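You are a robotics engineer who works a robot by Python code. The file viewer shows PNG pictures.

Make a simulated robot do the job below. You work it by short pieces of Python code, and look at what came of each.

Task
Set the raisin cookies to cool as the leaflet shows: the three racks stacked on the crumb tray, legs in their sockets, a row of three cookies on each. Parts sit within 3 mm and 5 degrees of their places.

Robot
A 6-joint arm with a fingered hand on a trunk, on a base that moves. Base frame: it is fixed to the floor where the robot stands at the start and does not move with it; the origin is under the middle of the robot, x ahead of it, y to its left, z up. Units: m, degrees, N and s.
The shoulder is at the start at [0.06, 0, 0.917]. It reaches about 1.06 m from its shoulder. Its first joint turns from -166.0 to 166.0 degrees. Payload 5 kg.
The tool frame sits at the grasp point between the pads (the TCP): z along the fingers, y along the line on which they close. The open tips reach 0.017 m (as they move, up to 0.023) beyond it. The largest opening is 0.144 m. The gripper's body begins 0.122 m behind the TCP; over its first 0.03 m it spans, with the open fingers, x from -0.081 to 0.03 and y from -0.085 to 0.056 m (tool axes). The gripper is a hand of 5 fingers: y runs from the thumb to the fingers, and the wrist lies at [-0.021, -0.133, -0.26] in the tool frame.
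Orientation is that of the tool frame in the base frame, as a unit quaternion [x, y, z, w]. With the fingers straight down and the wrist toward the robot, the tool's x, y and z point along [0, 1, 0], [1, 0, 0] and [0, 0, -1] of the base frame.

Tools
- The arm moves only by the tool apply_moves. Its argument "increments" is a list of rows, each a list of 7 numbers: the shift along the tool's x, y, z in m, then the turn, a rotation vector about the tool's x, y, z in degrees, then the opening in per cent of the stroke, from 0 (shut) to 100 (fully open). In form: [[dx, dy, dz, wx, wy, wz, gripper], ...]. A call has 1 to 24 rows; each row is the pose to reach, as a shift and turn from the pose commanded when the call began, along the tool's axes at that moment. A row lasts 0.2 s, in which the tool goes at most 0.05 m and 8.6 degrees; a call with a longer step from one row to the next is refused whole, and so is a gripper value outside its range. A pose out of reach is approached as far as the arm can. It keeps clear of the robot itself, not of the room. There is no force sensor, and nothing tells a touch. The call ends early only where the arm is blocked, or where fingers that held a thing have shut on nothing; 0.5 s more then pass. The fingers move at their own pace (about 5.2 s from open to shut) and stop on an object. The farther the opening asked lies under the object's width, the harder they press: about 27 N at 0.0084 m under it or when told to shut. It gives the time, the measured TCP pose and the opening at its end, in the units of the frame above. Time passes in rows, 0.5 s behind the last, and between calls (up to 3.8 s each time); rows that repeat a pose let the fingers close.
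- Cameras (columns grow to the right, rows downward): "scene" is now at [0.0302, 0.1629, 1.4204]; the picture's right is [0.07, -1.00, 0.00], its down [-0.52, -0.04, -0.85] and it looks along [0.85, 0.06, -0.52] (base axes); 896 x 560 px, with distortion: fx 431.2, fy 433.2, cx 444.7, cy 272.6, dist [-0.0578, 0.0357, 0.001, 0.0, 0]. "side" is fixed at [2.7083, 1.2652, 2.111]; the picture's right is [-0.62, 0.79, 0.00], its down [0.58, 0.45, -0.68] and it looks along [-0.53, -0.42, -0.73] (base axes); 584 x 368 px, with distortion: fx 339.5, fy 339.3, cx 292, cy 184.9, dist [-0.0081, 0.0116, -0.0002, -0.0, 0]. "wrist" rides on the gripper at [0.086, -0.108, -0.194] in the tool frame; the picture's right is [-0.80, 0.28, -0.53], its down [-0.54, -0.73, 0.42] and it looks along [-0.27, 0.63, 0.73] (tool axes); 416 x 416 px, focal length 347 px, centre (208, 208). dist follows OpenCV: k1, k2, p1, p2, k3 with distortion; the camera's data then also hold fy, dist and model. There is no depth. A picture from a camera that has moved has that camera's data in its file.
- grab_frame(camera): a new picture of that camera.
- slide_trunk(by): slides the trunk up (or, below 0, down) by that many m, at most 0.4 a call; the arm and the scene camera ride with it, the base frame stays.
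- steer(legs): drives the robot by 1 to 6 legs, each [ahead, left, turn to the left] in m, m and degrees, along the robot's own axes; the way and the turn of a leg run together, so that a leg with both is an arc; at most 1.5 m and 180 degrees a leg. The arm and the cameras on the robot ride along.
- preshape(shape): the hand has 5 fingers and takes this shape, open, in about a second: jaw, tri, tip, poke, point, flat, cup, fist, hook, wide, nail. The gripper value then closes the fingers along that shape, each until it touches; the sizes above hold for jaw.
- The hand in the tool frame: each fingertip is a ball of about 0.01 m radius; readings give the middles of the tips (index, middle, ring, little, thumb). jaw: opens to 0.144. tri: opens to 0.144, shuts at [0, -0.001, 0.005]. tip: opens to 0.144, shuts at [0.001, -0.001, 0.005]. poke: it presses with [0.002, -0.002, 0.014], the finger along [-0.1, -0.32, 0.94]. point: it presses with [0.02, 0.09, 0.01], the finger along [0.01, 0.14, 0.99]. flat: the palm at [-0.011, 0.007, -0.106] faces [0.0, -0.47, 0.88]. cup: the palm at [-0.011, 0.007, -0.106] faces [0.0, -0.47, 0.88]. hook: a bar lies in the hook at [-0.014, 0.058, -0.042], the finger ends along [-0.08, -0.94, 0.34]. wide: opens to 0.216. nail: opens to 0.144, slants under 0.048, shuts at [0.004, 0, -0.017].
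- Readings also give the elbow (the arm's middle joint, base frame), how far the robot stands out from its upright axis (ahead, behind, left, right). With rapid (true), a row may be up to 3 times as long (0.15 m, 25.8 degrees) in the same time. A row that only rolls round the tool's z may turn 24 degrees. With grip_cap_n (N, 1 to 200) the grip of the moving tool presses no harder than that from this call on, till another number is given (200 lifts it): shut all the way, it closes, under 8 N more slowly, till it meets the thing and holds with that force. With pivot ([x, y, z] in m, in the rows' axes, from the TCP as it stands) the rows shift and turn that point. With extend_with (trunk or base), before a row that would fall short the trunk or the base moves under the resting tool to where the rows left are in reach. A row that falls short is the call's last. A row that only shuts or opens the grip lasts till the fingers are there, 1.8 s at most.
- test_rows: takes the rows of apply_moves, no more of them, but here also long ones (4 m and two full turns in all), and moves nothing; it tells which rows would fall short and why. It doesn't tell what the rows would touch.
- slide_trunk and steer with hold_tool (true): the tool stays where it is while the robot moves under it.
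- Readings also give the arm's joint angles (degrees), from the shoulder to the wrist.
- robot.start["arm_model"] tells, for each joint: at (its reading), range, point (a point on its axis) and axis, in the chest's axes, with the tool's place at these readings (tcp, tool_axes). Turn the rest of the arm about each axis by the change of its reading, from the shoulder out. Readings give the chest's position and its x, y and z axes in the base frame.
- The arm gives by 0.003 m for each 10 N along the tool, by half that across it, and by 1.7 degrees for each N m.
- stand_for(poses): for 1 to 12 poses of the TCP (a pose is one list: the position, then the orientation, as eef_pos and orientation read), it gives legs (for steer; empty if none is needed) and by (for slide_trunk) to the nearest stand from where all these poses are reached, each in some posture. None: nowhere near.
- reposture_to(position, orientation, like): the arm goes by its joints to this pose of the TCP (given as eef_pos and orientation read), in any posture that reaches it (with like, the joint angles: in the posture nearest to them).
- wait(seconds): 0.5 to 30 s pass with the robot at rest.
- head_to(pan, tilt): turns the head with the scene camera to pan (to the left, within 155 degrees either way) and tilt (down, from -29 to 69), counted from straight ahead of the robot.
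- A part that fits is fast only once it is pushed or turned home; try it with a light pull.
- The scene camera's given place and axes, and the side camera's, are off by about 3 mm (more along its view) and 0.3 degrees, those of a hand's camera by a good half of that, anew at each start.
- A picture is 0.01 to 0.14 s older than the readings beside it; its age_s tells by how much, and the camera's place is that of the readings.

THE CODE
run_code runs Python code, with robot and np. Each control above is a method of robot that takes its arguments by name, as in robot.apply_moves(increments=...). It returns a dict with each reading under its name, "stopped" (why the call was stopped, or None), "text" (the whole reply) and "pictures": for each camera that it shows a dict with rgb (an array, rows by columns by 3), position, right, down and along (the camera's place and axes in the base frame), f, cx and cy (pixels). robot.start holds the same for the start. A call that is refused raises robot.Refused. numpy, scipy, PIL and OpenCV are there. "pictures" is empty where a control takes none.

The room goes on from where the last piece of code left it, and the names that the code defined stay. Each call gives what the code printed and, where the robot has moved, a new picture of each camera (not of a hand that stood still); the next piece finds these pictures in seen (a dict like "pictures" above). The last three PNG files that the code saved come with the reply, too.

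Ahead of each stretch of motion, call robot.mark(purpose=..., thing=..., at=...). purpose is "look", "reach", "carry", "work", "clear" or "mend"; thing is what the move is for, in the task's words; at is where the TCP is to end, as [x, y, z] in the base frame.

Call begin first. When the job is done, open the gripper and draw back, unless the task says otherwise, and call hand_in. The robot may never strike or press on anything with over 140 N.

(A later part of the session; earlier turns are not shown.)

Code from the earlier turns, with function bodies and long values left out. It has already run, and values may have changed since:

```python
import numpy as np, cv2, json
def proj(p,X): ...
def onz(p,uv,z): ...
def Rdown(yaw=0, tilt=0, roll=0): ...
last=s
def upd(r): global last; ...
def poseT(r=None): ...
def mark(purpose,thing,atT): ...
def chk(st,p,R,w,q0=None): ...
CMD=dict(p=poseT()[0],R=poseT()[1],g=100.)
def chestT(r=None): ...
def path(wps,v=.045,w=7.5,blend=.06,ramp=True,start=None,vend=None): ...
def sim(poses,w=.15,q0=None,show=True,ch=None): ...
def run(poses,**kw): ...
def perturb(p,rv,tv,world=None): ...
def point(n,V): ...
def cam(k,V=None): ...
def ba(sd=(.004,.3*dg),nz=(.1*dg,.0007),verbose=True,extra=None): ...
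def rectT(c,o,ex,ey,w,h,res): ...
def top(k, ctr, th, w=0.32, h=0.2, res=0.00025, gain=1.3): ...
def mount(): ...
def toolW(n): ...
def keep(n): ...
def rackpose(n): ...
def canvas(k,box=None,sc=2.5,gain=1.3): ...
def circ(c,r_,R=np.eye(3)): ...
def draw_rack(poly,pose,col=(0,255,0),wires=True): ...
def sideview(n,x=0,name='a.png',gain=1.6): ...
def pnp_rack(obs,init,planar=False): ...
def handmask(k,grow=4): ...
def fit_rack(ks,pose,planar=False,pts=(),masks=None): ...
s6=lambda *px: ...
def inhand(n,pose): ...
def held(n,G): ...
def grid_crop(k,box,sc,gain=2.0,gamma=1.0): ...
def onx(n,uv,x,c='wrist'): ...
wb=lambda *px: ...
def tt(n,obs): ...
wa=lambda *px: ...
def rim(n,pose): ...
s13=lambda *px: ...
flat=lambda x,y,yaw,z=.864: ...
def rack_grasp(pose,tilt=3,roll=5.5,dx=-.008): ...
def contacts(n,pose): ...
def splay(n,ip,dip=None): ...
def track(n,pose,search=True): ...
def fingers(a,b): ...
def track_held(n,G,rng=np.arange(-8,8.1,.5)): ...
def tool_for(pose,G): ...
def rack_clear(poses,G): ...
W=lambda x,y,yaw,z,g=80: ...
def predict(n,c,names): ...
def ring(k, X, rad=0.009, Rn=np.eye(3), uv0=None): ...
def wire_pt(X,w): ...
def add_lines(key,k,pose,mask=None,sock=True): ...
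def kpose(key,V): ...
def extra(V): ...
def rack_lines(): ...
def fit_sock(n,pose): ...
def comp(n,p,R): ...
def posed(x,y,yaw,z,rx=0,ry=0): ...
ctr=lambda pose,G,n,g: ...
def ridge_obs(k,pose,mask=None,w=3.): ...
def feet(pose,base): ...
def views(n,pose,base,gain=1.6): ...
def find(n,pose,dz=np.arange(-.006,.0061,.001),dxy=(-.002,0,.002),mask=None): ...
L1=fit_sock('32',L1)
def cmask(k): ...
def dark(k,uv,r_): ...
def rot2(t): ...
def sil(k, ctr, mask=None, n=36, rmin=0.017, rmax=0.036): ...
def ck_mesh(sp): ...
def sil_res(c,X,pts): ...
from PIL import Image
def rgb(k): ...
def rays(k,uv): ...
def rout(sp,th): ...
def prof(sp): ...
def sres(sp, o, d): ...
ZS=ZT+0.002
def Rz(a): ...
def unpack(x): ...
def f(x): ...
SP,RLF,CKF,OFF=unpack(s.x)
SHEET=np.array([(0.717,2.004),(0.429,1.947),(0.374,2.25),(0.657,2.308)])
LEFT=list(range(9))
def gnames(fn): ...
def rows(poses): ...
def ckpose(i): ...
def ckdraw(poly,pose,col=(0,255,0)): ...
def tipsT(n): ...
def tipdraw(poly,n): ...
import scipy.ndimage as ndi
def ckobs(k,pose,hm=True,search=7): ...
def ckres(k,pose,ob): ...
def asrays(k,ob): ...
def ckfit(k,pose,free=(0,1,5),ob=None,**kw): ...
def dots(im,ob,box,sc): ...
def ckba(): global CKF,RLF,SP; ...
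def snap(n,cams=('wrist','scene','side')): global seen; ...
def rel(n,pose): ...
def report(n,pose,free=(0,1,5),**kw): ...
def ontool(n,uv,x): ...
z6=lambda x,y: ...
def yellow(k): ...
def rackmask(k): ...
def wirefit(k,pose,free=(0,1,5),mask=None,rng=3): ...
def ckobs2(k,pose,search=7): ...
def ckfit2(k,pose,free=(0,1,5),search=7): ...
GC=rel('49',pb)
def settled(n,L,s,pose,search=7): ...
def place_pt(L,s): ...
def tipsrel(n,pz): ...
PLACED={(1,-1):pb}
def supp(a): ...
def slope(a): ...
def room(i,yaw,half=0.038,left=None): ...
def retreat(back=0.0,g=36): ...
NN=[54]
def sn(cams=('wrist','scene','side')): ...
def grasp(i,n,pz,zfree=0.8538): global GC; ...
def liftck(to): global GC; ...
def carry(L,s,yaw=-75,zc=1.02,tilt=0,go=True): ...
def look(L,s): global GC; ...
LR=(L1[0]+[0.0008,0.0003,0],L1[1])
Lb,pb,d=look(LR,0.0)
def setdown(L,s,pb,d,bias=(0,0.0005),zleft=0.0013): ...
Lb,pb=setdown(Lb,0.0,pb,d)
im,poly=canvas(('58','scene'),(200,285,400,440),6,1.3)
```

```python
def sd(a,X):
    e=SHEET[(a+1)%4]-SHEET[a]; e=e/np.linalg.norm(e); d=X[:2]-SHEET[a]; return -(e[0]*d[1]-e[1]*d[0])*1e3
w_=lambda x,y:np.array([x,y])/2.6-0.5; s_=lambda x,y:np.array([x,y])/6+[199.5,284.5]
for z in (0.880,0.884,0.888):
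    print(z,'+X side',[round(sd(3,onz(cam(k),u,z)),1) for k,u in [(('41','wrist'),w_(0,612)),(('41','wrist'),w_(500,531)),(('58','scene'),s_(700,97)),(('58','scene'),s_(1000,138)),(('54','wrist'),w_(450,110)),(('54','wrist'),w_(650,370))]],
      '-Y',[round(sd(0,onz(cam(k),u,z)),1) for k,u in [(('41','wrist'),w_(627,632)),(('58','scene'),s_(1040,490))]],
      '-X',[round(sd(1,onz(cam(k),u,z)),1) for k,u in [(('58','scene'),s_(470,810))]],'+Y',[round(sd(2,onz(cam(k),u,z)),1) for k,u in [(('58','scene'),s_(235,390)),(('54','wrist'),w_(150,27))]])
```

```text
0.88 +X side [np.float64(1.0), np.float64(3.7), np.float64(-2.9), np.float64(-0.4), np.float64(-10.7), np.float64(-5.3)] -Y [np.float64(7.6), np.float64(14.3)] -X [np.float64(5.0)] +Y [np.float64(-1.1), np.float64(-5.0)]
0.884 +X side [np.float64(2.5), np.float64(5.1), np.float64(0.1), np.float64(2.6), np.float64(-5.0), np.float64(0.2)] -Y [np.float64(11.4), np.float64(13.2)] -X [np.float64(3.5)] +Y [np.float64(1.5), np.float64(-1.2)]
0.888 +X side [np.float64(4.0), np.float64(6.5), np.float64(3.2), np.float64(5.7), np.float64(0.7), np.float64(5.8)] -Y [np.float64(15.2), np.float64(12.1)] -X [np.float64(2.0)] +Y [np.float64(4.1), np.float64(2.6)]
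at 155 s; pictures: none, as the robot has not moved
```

```python
RIMIN=[13,2.5,3,4.5]
def rimclear(i,yaw):
    Rr=Rdown(yaw); return int(min(sd(a,CKF[i,:2]+(Rr@np.array([x,y,0]))[:2])-RIMIN[a] for a in range(4) for x,y in [(0.01,0.065),(-0.01,0.065),(0.012,-0.083),(-0.012,-0.083)]))
def options(i,chp=None):
    chp=chestT()[0] if chp is None else chp
    for y in range(-70,125,10):
        loc=(y-np.degrees(CKF[i,2]))%180
        if 54<loc<116:
            q,e,_=chk(chp,np.r_[CKF[i,:2],0.857],Rdown(y),0.06,q0=np.array([-55,45,0,90,-40,30,40.]) if y<55 else np.array([-50,45,0,90,40,30,-50.]))
            print(i,'yaw',y,'loc',int(loc),'nb',room(i,y)[0],'rim',rimclear(i,y),q,e)
for i in LEFT: options(i)
```

```text
2 yaw -70 loc 112 nb 20 rim 3 [-73.  58.   0.  68. -53. 103. 119.] 0.0
2 yaw 60 loc 62 nb 28 rim -1 [-62.  32.   0. 119.  13.  -9.  -7.] 0.0
2 yaw 70 loc 72 nb 23 rim -7 [ -60.   32.    0.  118.  134.   11. -149.] 0.0
2 yaw 80 loc 82 nb 19 rim -12 [ -57.   33.    0.  116.  102.   16. -130.] 0.0
2 yaw 90 loc 92 nb 17 rim -14 [ -55.   35.    0.  113.   83.   24. -124.] 0.0
2 yaw 100 loc 102 nb 18 rim -13 [ -53.   37.    0.  110.   69.   31. -124.] 0.0
2 yaw 110 loc 112 nb 20 rim -14 [ -52.   39.    0.  105.   58.   39. -126.] 0.0
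3 yaw 20 loc 62 nb 10 rim -1 [-64.  52.   0.  80. -63.  36.  78.] 0.0
3 yaw 30 loc 72 nb 13 rim 0 [-62.  50.   0.  83. -61.  26.  72.] 0.0
3 yaw 40 loc 82 nb 18 rim 2 [-60.  49.   0.  85. -54.  18.  60.] 0.0
3 yaw 50 loc 92 nb 24 rim 7 [-57.  49.   0.  86. -30.  11.  30.] 0.0
3 yaw 60 loc 102 nb 23 rim 14 [-55.  50.   0.  85.  16.  11. -24.] 0.0
3 yaw 70 loc 112 nb 18 rim 22 [-53.  51.   0.  83.  39.  17. -60.] 0.0
4 yaw -70 loc 104 nb 27 rim 61 [-71.  88.   0.  12. -75. 137.  87.] 0.0076
4 yaw -60 loc 114 nb 26 rim 63 [-72.  81.   0.  25. -70. 124.  91.] 0.0
4 yaw 60 loc 54 nb 20 rim 72 [-62.  43.   0.  97. -20.   3.  19.] 0.0
4 yaw 70 loc 64 nb 27 rim 69 [-59.  44.   0.  96.  58.   9. -71.] 0.0
4 yaw 80 loc 74 nb 27 rim 65 [-57.  45.   0.  94.  60.  17. -87.] 0.0
4 yaw 90 loc 84 nb 25 rim 63 [-55.  47.   0.  90.  55.  26. -96.] 0.0
4 yaw 100 loc 94 nb 25 rim 63 [ -54.   49.    0.   86.   49.   36. -103.] 0.0
4 yaw 110 loc 104 nb 27 rim 63 [ -53.   52.    0.   81.   42.   45. -110.] 0.0
4 yaw 120 loc 114 nb 26 rim 64 [ -52.   55.    0.   75.   35.   55. -116.] 0.0
5 yaw 40 loc 55 nb 8 rim -8 [-73.  41.   0. 102. -81.  23.  96.] 0.0
5 yaw 50 loc 65 nb 14 rim -2 [-70.  40.   0. 103. -86.  14.  96.] 0.0
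5 yaw 60 loc 75 nb 21 rim 6 [-68.  40.   0. 104.  90.  -5. -81.] 0.0
5 yaw 70 loc 85 nb 15 rim 16 [-65.  40.   0. 103.  89.   3. -95.] 0.0
5 yaw 80 loc 95 nb 10 rim 29 [-63.  41.   0. 101.  76.  12. -96.] 0.0
5 yaw 90 loc 105 nb 6 rim 42 [ -61.   42.    0.   99.   67.   21. -101.] 0.0
5 yaw 100 loc 115 nb 5 rim 56 [ -59.   44.    0.   95.   58.   30. -106.] 0.0
6 yaw -70 loc 88 nb 14 rim -17 [-69.  87.   0.  12. -62. 112. 101.] 0.073
6 yaw -60 loc 98 nb 17 rim -16 [-70.  87.   0.  12. -64. 110.  94.] 0.062
6 yaw -50 loc 108 nb 23 rim -12 [-70.  88.   0.  12. -66. 107.  88.] 0.05
6 yaw 80 loc 58 nb 13 rim 2 [-56.  62.   0.  60.  25.  31. -57.] 0.0
6 yaw 90 loc 68 nb 11 rim 0 [-55.  65.   0.  54.  27.  40. -72.] 0.0
6 yaw 100 loc 78 nb 11 rim 0 [-54.  70.   0.  46.  26.  51. -84.] 0.0
6 yaw 110 loc 88 nb 14 rim 0 [-53.  76.   0.  34.  21.  64. -93.] 0.0
6 yaw 120 loc 98 nb 17 rim 1 [ -52.   88.    0.   12.   14.   80. -101.] 0.0047
7 yaw -60 loc 61 nb 32 rim -34 [-75.  87.   0.  12. -66. 118.  94.] 0.0488
7 yaw -50 loc 71 nb 26 rim -30 [-76.  88.   0.  12. -68. 115.  88.] 0.0373
7 yaw -40 loc 81 nb 20 rim -24 [-76.  88.   0.  12. -70. 112.  81.] 0.0249
7 yaw -30 loc 91 nb 14 rim -15 [-77.  88.   0.  12. -70. 108.  75.] 0.012
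7 yaw -20 loc 101 nb 10 rim -5 [-77.  84.   0.  20. -68. 100.  73.] 0.0
7 yaw -10 loc 111 nb 7 rim 6 [-77.  72.   0.  41. -63.  82.  79.] 0.0
7 yaw 120 loc 61 nb 32 rim -16 [ -57.   69.    0.   48.   26.   62. -103.] 0.0
8 yaw -70 loc 94 nb 3 rim -27 [-79.  87.   0.  12. -68. 131.  98.] 0.0355
8 yaw -60 loc 104 nb 6 rim -25 [-80.  87.   0.  12. -71. 129.  91.] 0.0259
8 yaw -50 loc 114 nb 10 rim -21 [-81.  88.   0.  12. -73. 126.  85.] 0.015
8 yaw 70 loc 54 nb 13 rim -3 [-70.  47.   0.  89.  -1.   8.  -3.] 0.0
8 yaw 80 loc 64 nb 8 rim -7 [-68.  48.   0.  88.  40.  12. -56.] 0.0
8 yaw 90 loc 74 nb 4 rim -8 [-66.  49.   0.  85.  48.  21. -77.] 0.0
8 yaw 100 loc 84 nb 3 rim -8 [-64.  51.   0.  81.  46.  30. -89.] 0.0
8 yaw 110 loc 94 nb 3 rim -9 [-63.  54.   0.  76.  42.  40. -98.] 0.0
8 yaw 120 loc 104 nb 6 rim -8 [ -62.   57.    0.   70.   36.   50. -106.] 0.0
at 155 s; pictures: none, as the robot has not moved
```

```python
def to_cookie(i,yaw,pre,zc=1.03,zh=0.89):
    c=CKF[i,:2]; p,R,g=pre[-1]
    wps=[(np.r_[p[:2],zc-0.025],R,g),(np.array([0.75,p[1]+0.10,zc]),R,g),(np.array([0.755,1.70,max(zc,1.04)]),Rdown(min(yaw,-18),0.7),g),(np.r_[c+[0.012,-0.02],0.975],Rdown(yaw-(3 if yaw>0 else 0),0.7),g),(np.r_[c,0.92],Rdown(yaw,0.7),g),(np.r_[c,zh],Rdown(yaw,0.7),g)]
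    return pre+path(wps,start=(p,R,g))
def go_cookie(i,ps,n1=None):
    n1=max(8,len(ps)-24) if n1 is None else n1
    mark('clear','raisin cookie',ps[n1-1][0]); run(ps[:n1]); sn()
    mark('reach','raisin cookie',np.r_[CKF[i,:2],0.858]); run(ps[n1:]); n=sn()
    pz,ob=ckfit2((n,'wrist'),ckpose(i)); print('vs map',np.round((pz[0]-ckpose(i)[0])*1e3,1)); tipsrel(n,pz)
    assert len(ob[0])>=2 and len(ob[1])>15; return n,pz
print(rimclear(2,-62))
ps=to_cookie(2,-62,retreat(-0.001,37)); sim(ps,0.10,show=False)
n,pz=go_cookie(2,ps)
```

```text
4
rows 34 min clear (0.066, 'pressleaf', 154, 23) max joint step 5.5 ik err 0.0 end q [-75.  52.   0.  74. -55. 100. 115.]
t 157.8 at [0.7537 1.1756 1.0274] err mm [ 2.6 -1.2 -4.7] deg [ 0.43  0.34 -0.08] w 0.0523 q [24.2, 21.0, 0.0, 103.9, -57.1, 44.3, 68.7] chest z 1.1757
59 tool [0.7548 1.1768 1.0283] off cmd mm [ 3.8 -0.  -3.8] deg [ 0.31  0.38 -0.18]
t 163.7 at [0.4789 2.0414 0.8893] err mm [ 0.7  0.8 -0.7] deg [0.16 0.17 0.15] w 0.0523 q [-74.6, 51.7, 0.0, 74.7, -54.5, 98.5, 115.5] chest z 1.1769
60 tool [0.4784 2.0419 0.8885] off cmd mm [ 0.2  1.2 -1.5] deg [0.04 0.11 0.12]
('60', 'wrist') cookie [0.4771 2.0396 0.8632] up [0. 0. 1.] n 3 33 rms 1.16 in tool [-2.2  1.8 25.2]
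vs map [-1. -1.  0.]
  tip beyond outline 8.5 z 35.9 az -57
  tip beyond outline 14.6 z 39.2 az 112
  tips [0.0013, 0.0363, -0.0111] [0.0016, -0.0385, -0.0134]
at 164 s; pictures: scene, wrist, side
```

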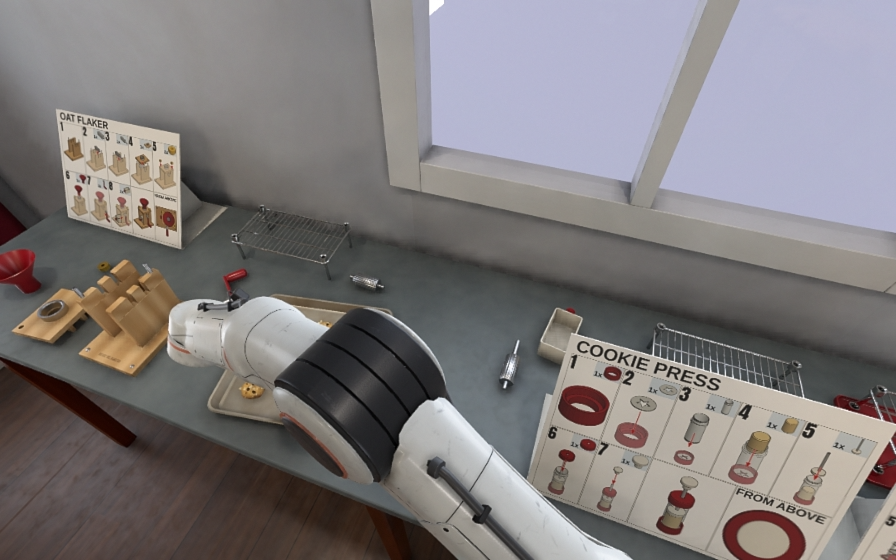

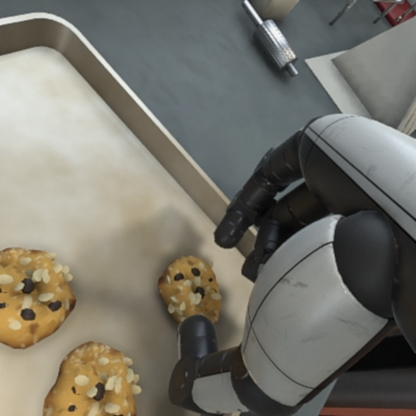

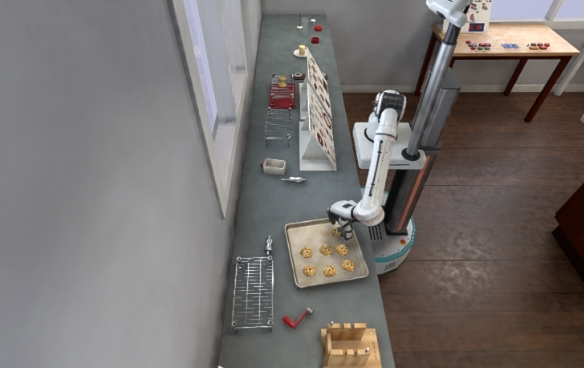

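```python
def grasp(i,n,pz,zfree=0.8538,ty=-0.0013,tx=0.0022):
    global GC
    p,R=toolW(n); p2,_=poseT(); zoff=(p[2]+p2[2])/2-CMD['p'][2]
    d=pz[0]-(p+R@np.array([tx,ty,-0.0057])); xy=CMD['p'][:2]+d[:2]; R_=CMD['R']; zf=zfree-0.7*zoff; p0=CMD['p'].copy(); g=CMD['g']
    print('shift',d[:2]*1e3,'zoff',zoff*1e3); assert np.linalg.norm(d[:2])<0.008
    mark('reach','raisin cookie',np.r_[xy,0.858])
    run([(np.r_[xy-0.2*d[:2],p0[2]-0.007],R_,g),(np.r_[xy,zf+0.018],R_,g),(np.r_[xy,zf+0.010],R_,g),(np.r_[xy,zf+0.005],R_,g),(np.r_[xy,zf+0.002],R_,g),(np.r_[xy,zf+0.0005],R_,g),(np.r_[xy,zf],R_,0),(np.r_[xy,zf],R_,0)],grip_cap_n=5)
    n=sn(); pz,ob=ckfit2((n,'wrist'),pz); tipsrel(n,pz); GC=rel(n,pz); return n,pz
n,pz=grasp(2,n,pz,zfree=0.8542,ty=0.0)
n,pz=liftck(place_pt(Lb,0.079)-[0,0,0.005])
```

```text
shift [-3.2574 -3.2585] zoff -1.1150452053431126
t 166.2 at [0.4766 2.0386 0.8583] err mm [1.7 1.2 3.3] deg [-0.02  0.03 -0.1 ] w 0.0443 q [-74.8, 54.2, 0.0, 75.3, -53.3, 95.1, 118.5] chest z 1.177
61 tool [0.4774 2.0381 0.8573] off cmd mm [2.5 0.7 2.3] deg [ 0.07 -0.11  0.09]
('61', 'wrist') cookie [0.4795 2.0396 0.8632] up [0. 0. 1.] n 3 35 rms 1.10 in tool [ 2.5 -0.4 -5.9]
  tip beyond outline 5.3 z 10.6 az -62
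  tip beyond outline 7.7 z 12.7 az 118
  tips [0.0031, 0.0314, -0.0169] [0.0018, -0.0339, -0.0182]
t 167.2 at [0.4753 2.0378 0.8729] err mm [0.3 0.4 0.4] deg [0.23 0.08 0.03] w 0.0415 q [-74.8, 52.5, 0.0, 75.8, -53.6, 96.2, 117.4] chest z 1.1769
62 tool [0.4743 2.0385 0.8735] off cmd mm [-0.7  1.2  1. ] deg [ 0.23  0.17 -0.01]
('62', 'wrist') cookie [0.4765 2.0422 0.8794] up [ 0.044 -0.15   0.988] n 3 37 rms 1.24 in tool [ 3.7 -2.3 -5.9]
  tip beyond outline 4.6 z 14.8 az -66
  tip beyond outline 7.4 z 8.0 az 118
  tips [0.0024, 0.0306, -0.0162] [0.0018, -0.0339, -0.0182]
moved in hand [ 1.2 -1.8  0. ] [ 8.5  2.  -1.3]
at 167 s; pictures: scene, wrist, side, a.png
```

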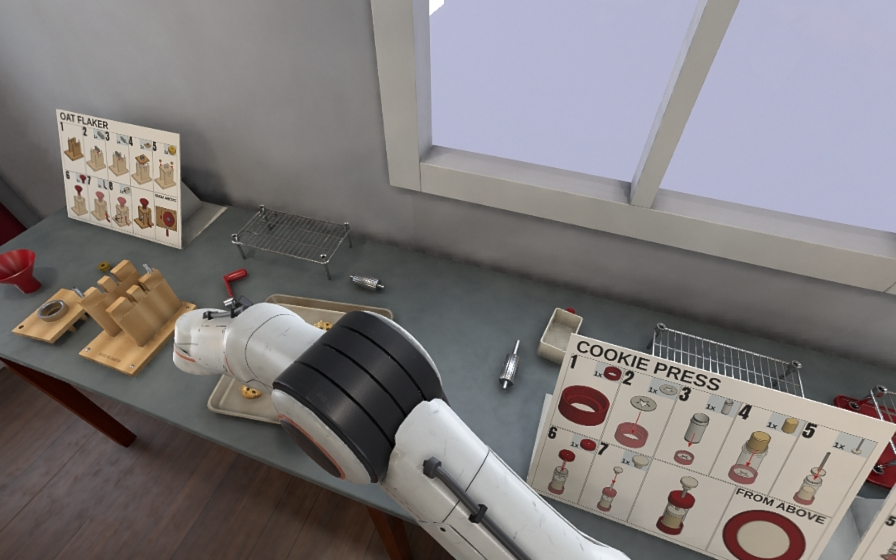

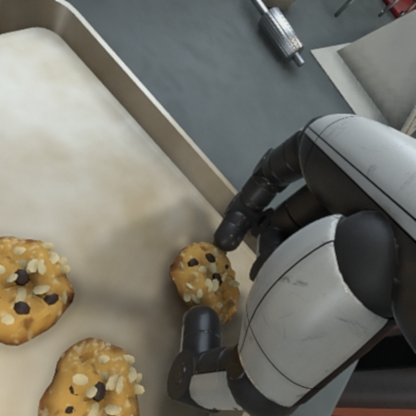

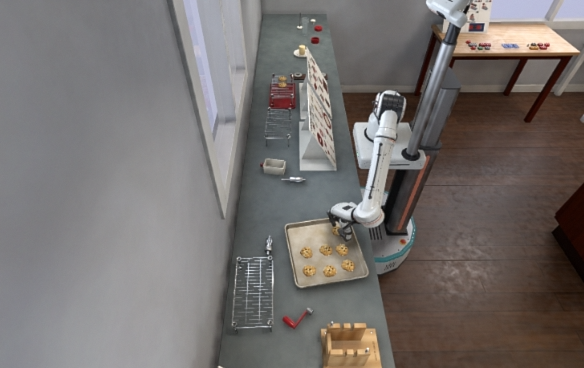

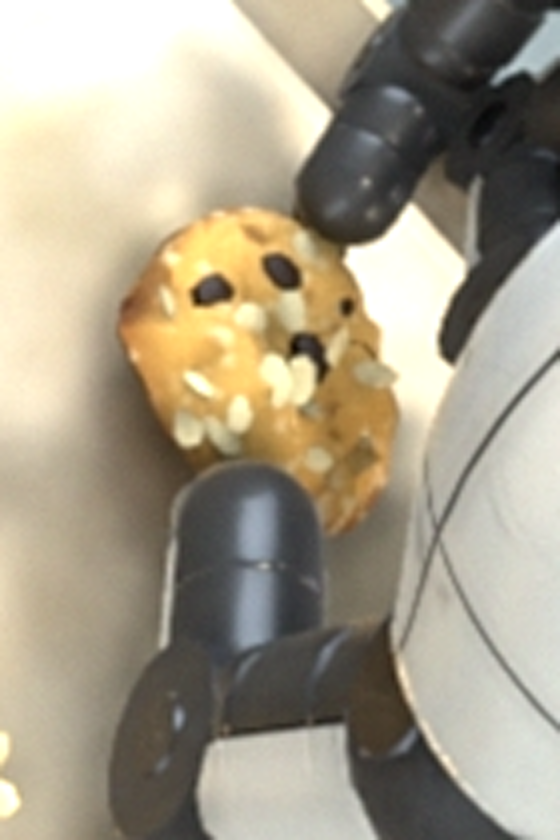

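```python
def flowcmp(n1,n2,pose):
    p,R=toolW(n1); G_=rel(n2,pose); c=cam((n1,'wrist')); pz=(p+R@G_[0],R@G_[1])
    g1=cv2.cvtColor(rgb((n1,'wrist')),cv2.COLOR_RGB2GRAY); g2=cv2.cvtColor(rgb((n2,'wrist')),cv2.COLOR_RGB2GRAY)
    m=(ndi.binary_erosion(ndi.binary_fill_holes(yellow((n1,'wrist'))>0.3),iterations=4)).astype(np.uint8); m[:235]=0; m[325:]=0; m[:,:165]=0; m[:,245:]=0
    w=np.eye(2,3,dtype=np.float32); cc,w=cv2.findTransformECC(g2.astype(np.float32),g1.astype(np.float32),w,cv2.MOTION_AFFINE,(3,100,1e-6),m,1)
    w=cv2.invertAffineTransform(w); U=np.array([[215,255],[200,300],[180,275],[230,290.]])
    print('ecc %.3f'%cc,'px shift at index, thumb, left, right',np.round(U@w[:,:2].T+w[:,2]-U,1).tolist())
flowcmp('47','48',pz); flowcmp('55','56',pz); flowcmp('61','62',pz); flowcmp('44','45',pz)
p,R=toolW('61'); pq,ob=ckfit2(('61','wrist'),(p+R@GC[0],R@GC[1]),free=(0,1,3,4,5))
M_=np.hstack([canvas((n_,'wrist'),(150,210,270,350),6,1.9)[0] for n_ in ('61','62')]); Image.fromarray(M_).save('a.png')
```

```text
ecc 0.980 px shift at index, thumb, left, right [[-0.8, 0.3], [0.0, -0.5], [-0.4, -0.0], [-0.2, -0.4]]
ecc 0.978 px shift at index, thumb, left, right [[0.1, -0.4], [0.7, -1.5], [0.7, -1.1], [0.3, -0.9]]
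ecc 0.967 px shift at index, thumb, left, right [[-2.5, 0.6], [0.1, -1.2], [-0.7, -0.1], [-1.1, -0.9]]
ecc 0.908 px shift at index, thumb, left, right [[-2.9, -0.4], [0.4, -5.0], [0.4, -4.0], [-2.1, -2.4]]
('61', 'wrist') cookie [0.4793 2.0396 0.8632] up [ 0.014 -0.041  0.999] n 3 36 rms 1.08 in tool [ 2.4 -0.6 -5.9]
at 167 s; pictures: a.png
```

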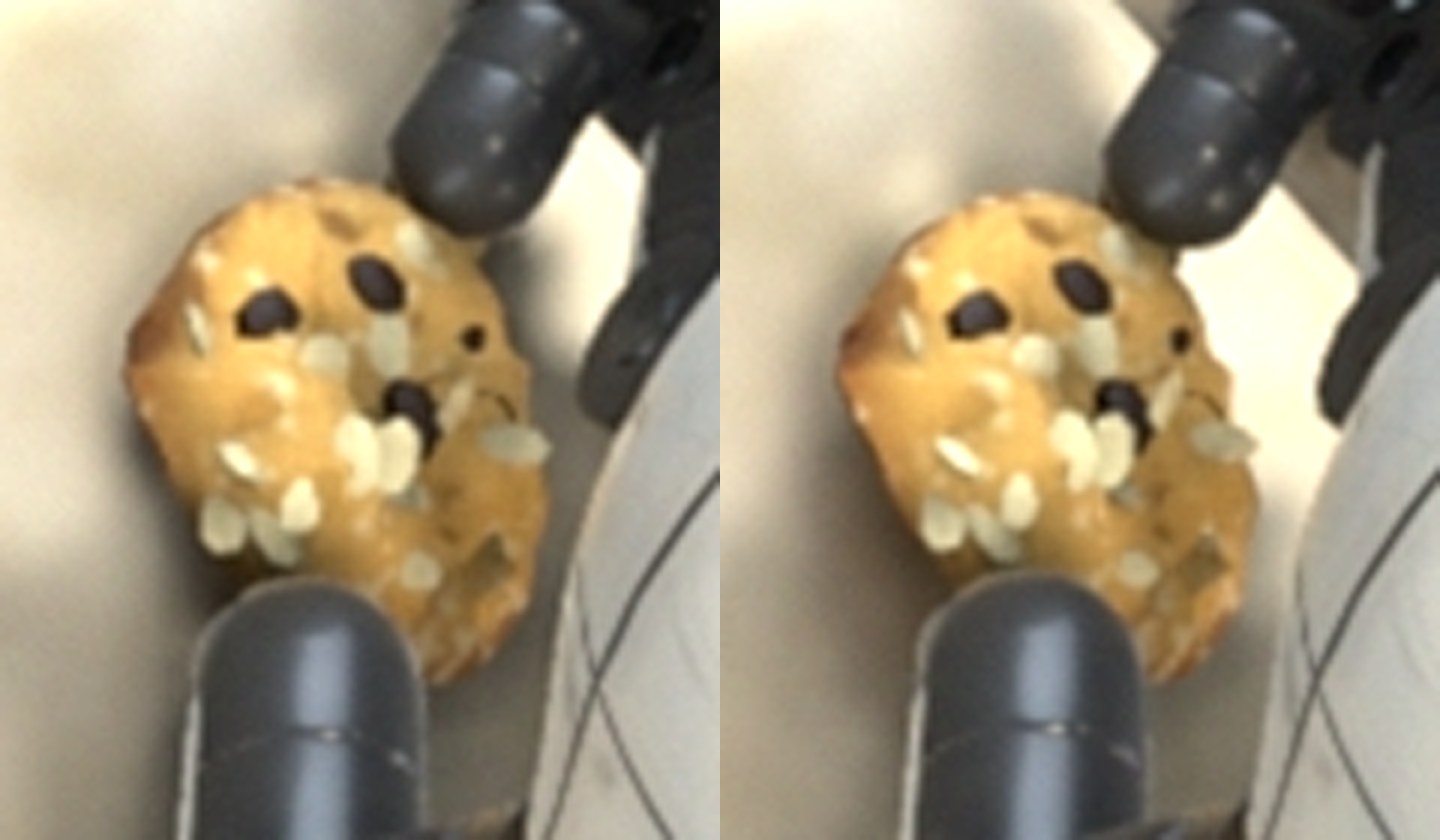

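```python
upd(robot.wait(seconds=1.0)); n=sn(); flowcmp('62',n,pz); print(last['fingertips'],last['grip_width'])
```

```text
63 tool [0.4744 2.0386 0.8732] off cmd mm [-0.5  1.2  0.7] deg [ 0.17  0.18 -0.01]
ecc 0.997 px shift at index, thumb, left, right [[-0.1, 0.0], [0.0, 0.0], [-0.0, 0.1], [-0.0, -0.0]]
[[0.0024, 0.0306, -0.0162], [-0.0132, -0.0036, -0.0793], [-0.0352, -0.0074, -0.0909], [-0.0525, -0.0089, -0.0977], [0.0018, -0.0339, -0.0182]] 0.0415
at 168 s; pictures: scene, wrist, side
```

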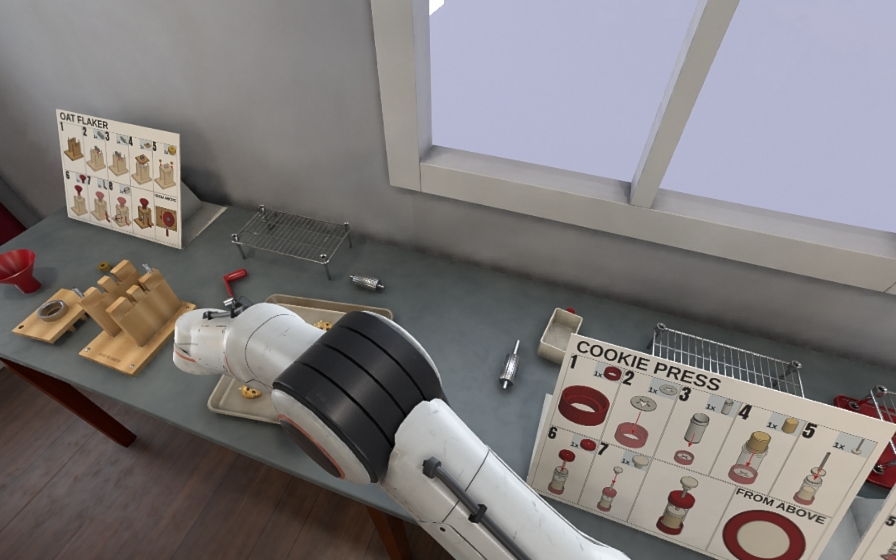

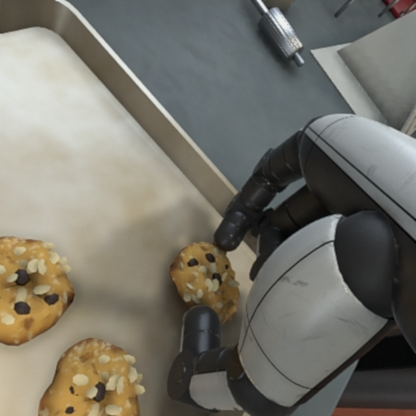

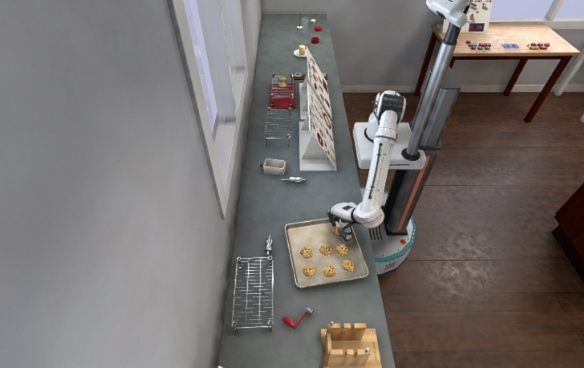

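```python
LEFT.remove(2)
p,R=toolW(n); pz,ob=ckfit2((n,'wrist'),(p+R@np.r_[GC[0][:2],-0.0047],R@GC[1]),free=(0,1,3,4,5)); GC=rel(n,pz)
def carry(L,s,yaw=-75,zc=1.02,tilt=0,go=True,v=0.042):
    tgt=place_pt(L,s); Rp=Rdown(yaw,tilt); pp=tgt-Rp@GC[0]+[-0.0015,0,0.002]
    y0=np.degrees(np.arctan2(CMD['R'][1,1],CMD['R'][0,1]))
    wps=[(np.r_[CMD['p'][:2],0.945],CMD['R'],0),(np.array([0.75,1.73,max(zc,1.035)]),Rdown(min(max(y0-15,-66),-18),tilt),0),(np.array([0.75,pp[1]+0.07,zc]),Rp,0),(pp+[0,0,0.048],Rp,0),(pp+[0,0,0.012],Rp,0)]
    ps=path(wps,v=v); sim(ps,0.10,show=not go)
    if go: mark('carry','raisin cookie',pp); run(ps)
    return ps
carry(LR,0.079,tilt=-1.5,v=0.04); Lb,pb,d=look(LR,0.079); flowcmp('63',str(NN[0]),pb)
```

```text
('63', 'wrist') cookie [0.4765 2.0414 0.8779] up [ 0.051 -0.14   0.989] n 3 36 rms 1.16 in tool [ 3.2 -1.6 -4.7]
rows 33 min clear (0.072, 'towerleaf', 20, 32) max joint step 4.8 ik err 0.0 end q [ 38.  38.   0.  92. -60.  32.  70.]
t 176.9 at [0.7393 1.0178 0.9433] err mm [ 1.7 -0.9 -4.1] deg [0.05 0.02 0.33] w 0.0416 q [37.7, 37.8, 0.0, 91.7, -60.5, 32.3, 70.6] chest z 1.1747
64 tool [0.7408 1.0167 0.9429] off cmd mm [ 3.2 -1.9 -4.5] deg [0.01 0.17 0.27]
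('64', 'wrist') wirefit [0.97 0.35 1.88 0.25] score 1.271 508
('64', 'wrist') cookie [0.7433 1.0194 0.9475] up [ 0.02  -0.105  0.994] n 3 27 rms 0.84 in tool [ 3.2 -1.8 -4.7]
cookie - place [ 0.9 -1.9  7.6]
  tip beyond outline 4.0 z 15.7 az -65
  tip beyond outline 8.0 z 9.2 az 118
  tips [0.0024, 0.0306, -0.0162] [0.0018, -0.0339, -0.0182]
ecc 0.898 px shift at index, thumb, left, right [[-0.2, -0.3], [-0.0, 1.1], [-0.1, 0.9], [-0.1, 0.3]]
at 177 s; pictures: scene, wrist, side, a.png
```

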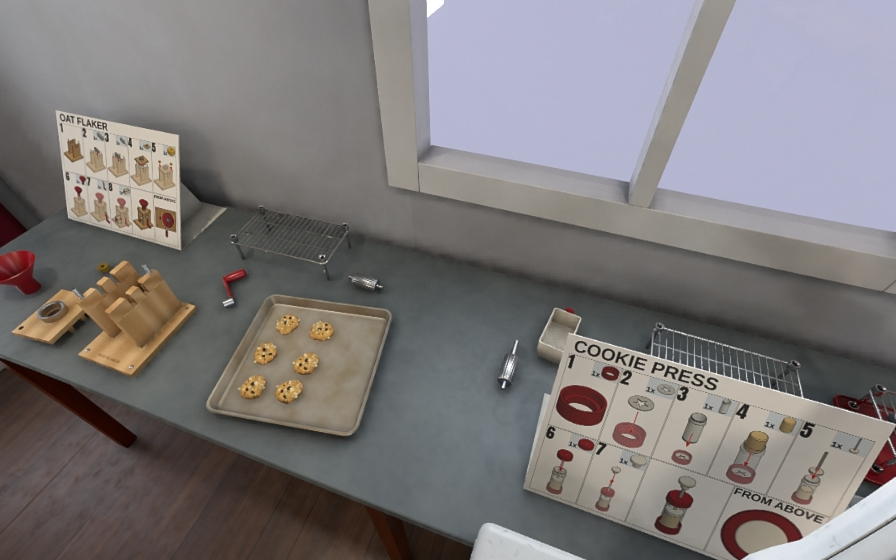

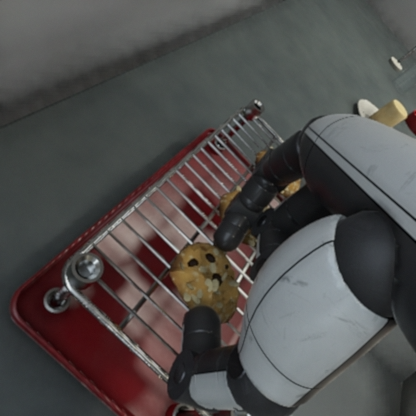

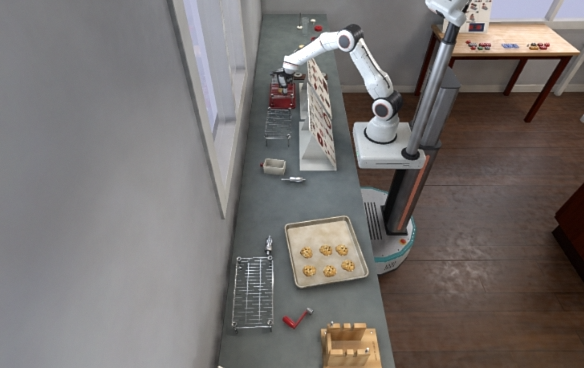

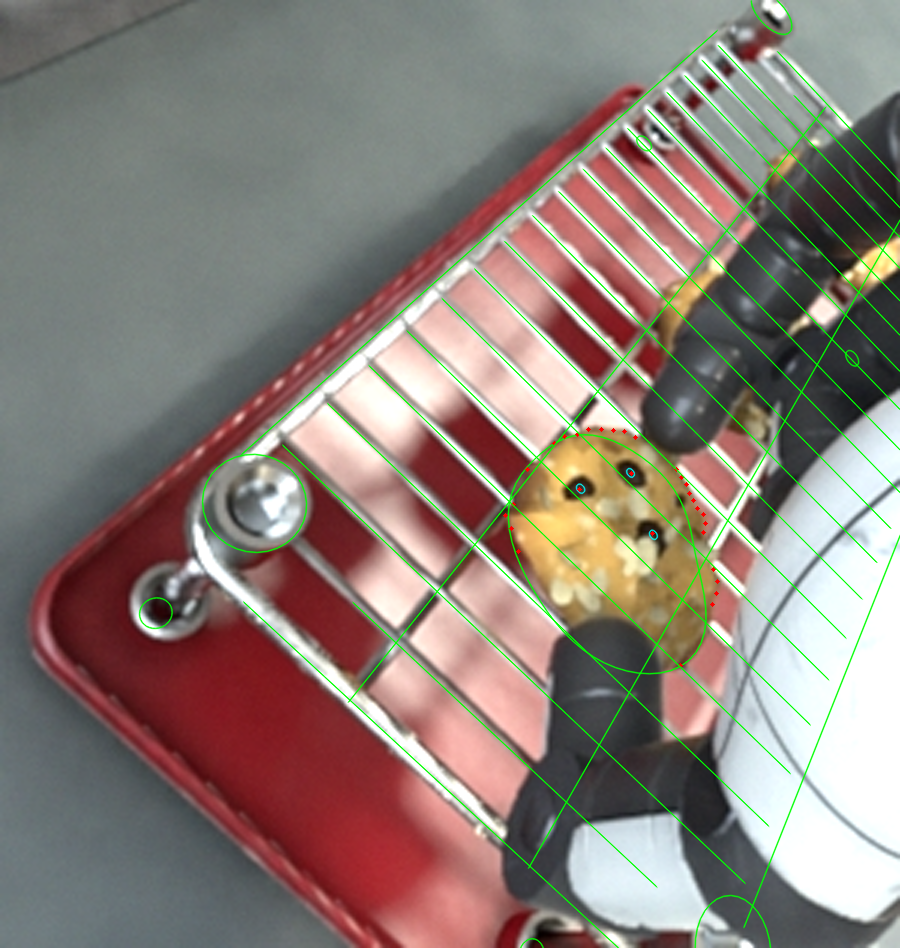

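```python
def setdown(L,s,pb,d,bias=(0,0.0004),zleft=0.0013):
    p_=CMD['p'].copy(); m=np.r_[bias,zleft]-d; assert np.linalg.norm(m[:2])<0.006 and -0.018<m[2]<0.001
    run([(p_+m*[0.8,0.8,0.45],CMD['R'],0),(p_+m*[1,1,0.82],CMD['R'],0),(p_+m,CMD['R'],0)])
    mark('clear','raisin cookie',p_+[0,0,0.06])
    tp=np.array(last['fingertips']); g=((tp[0,1]-tp[4,1])+0.0085-0.021)/0.1445*100; print('open to',g)
    run([(p_+m,CMD['R'],g)])
    n=sn(); L,pb=settled(n,L,s,pb); tipsrel(n,pb); return L,pb
Lb,pb=setdown(Lb,0.079,pb,d,bias=(0,0))
```

```text
t 177.7 at [0.7374 1.0198 0.9385] err mm [ 0.7 -0.7 -2.5] deg [0.05 0.02 0.18] w 0.0416 q [37.7, 37.9, 0.0, 92.5, -61.7, 31.7, 72.3] chest z 1.1746
open to 35.98615916955018
t 179.0 at [0.7372 1.0196 0.9382] err mm [ 0.5 -0.9 -2.8] deg [0.14 0.08 0.33] w 0.0516 q [37.7, 37.9, 0.0, 92.6, -61.7, 31.7, 72.3] chest z 1.1746
65 tool [0.7375 1.0196 0.9371] off cmd mm [ 0.9 -0.9 -3.9] deg [0.05 0.09 0.23]
('65', 'wrist') wirefit [-0.57  0.67  0.31 -0.03] score 1.190 513
('65', 'wrist') cookie [0.741  1.0225 0.9402] up [0. 0. 1.] n 3 23 rms 1.30 in tool [ 4.2 -1.8 -3.1]
cookie - place [-0.8  0.6  0. ]
  tip beyond outline 10.6 z 10.7 az -67
  tip beyond outline 10.0 z 9.9 az 124
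  tips [0.0007, 0.0354, -0.0129] [0.0005, -0.0373, -0.0139]
at 179 s; pictures: scene, wrist, side, a.png
```

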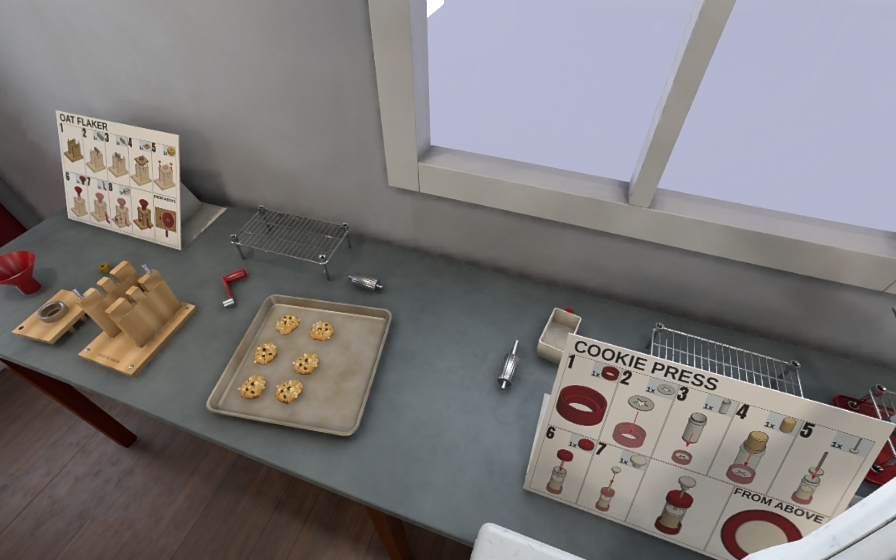

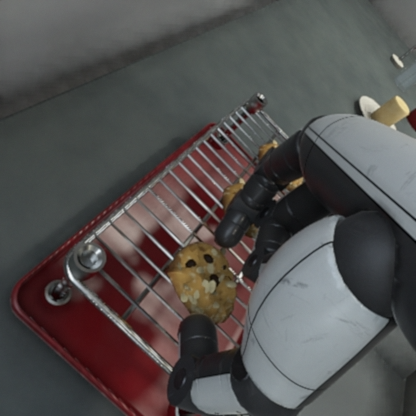

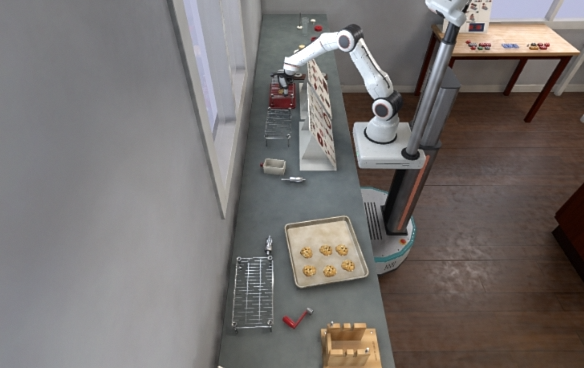

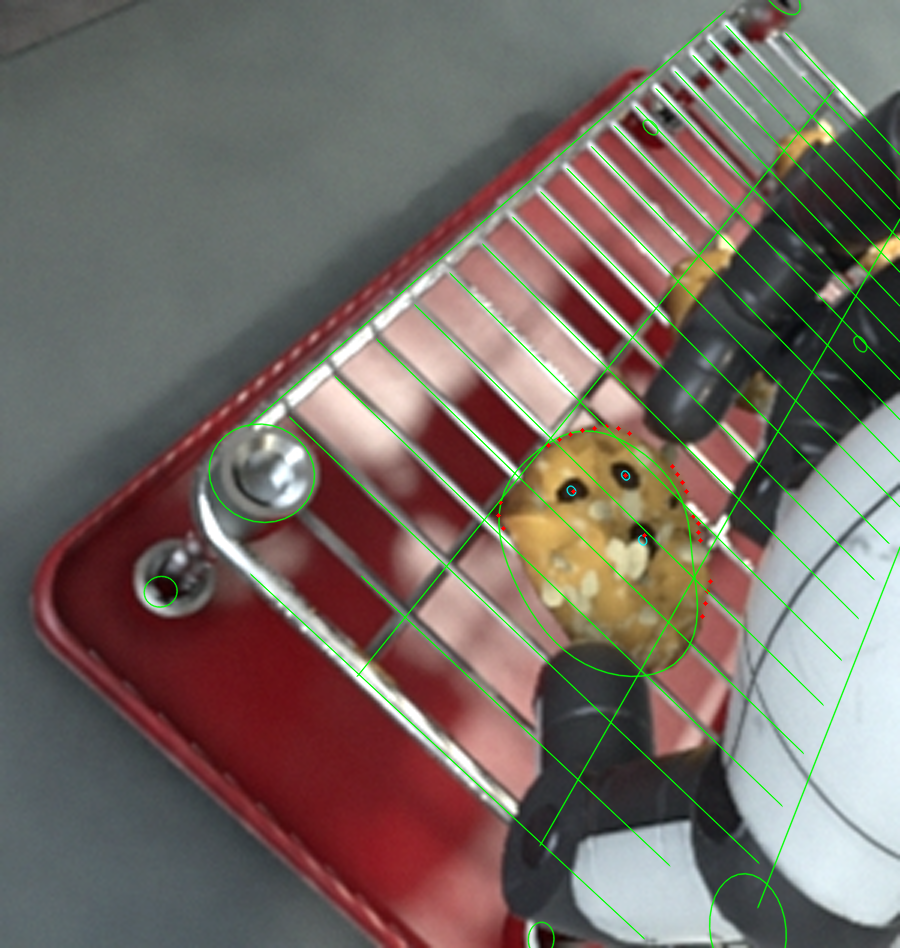

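```python
def rectck(k,pose,z=0.0,half=0.034,res=0.00022):
    n=int(2*half/res); u=(np.arange(n)+0.5)*res-half; xx,yy=np.meshgrid(u,-u)
    U=proj(cam(k),pose[0]+np.c_[xx.ravel(),yy.ravel(),np.full(n*n,z)]@pose[1].T).astype(np.float32).reshape(n,n,2)
    a=cv2.remap(np.clip(rgb(k)*1.45,0,255).astype(np.uint8),U[...,0],U[...,1],cv2.INTER_CUBIC)
    th=np.linspace(0,2*np.pi,121); rr=rout(SP,th); P_=np.c_[(rr*np.cos(th)+half)/res,(half-rr*np.sin(th))/res]
    cv2.polylines(a,[(P_*16).astype(np.int32)],True,(0,255,0),1,cv2.LINE_AA,4)
    v=(np.array(cam(k)['position'])-pose[0])@pose[1]; v=v[:2]/np.linalg.norm(v[:2])
    cv2.circle(a,(int((v[0]*0.032+half)/res),int((half-v[1]*0.032)/res)),5,(0,0,255),-1); return a
tiles=[]
for n_,i in [('54',1),('54',4),('54',3),('54',6),('54',7),('54',2),('41',3),('41',0),('60',2),('60',4),('56',4),('56',3)]:
    pq,ob,e=ckfit((n_,'wrist'),ckpose(i),search=4); tiles.append(rectck((n_,'wrist'),pq))
tiles+= [rectck(('52','wrist'),PLACED[(1,-1)]),rectck(('58','wrist'),PLACED[(1,0)]),rectck(('65','wrist'),pb)]
Image.fromarray(np.vstack([np.hstack(tiles[j:j+5]) for j in (0,5,10)])).save('a.png')
```

```text
at 179 s; pictures: a.png
```

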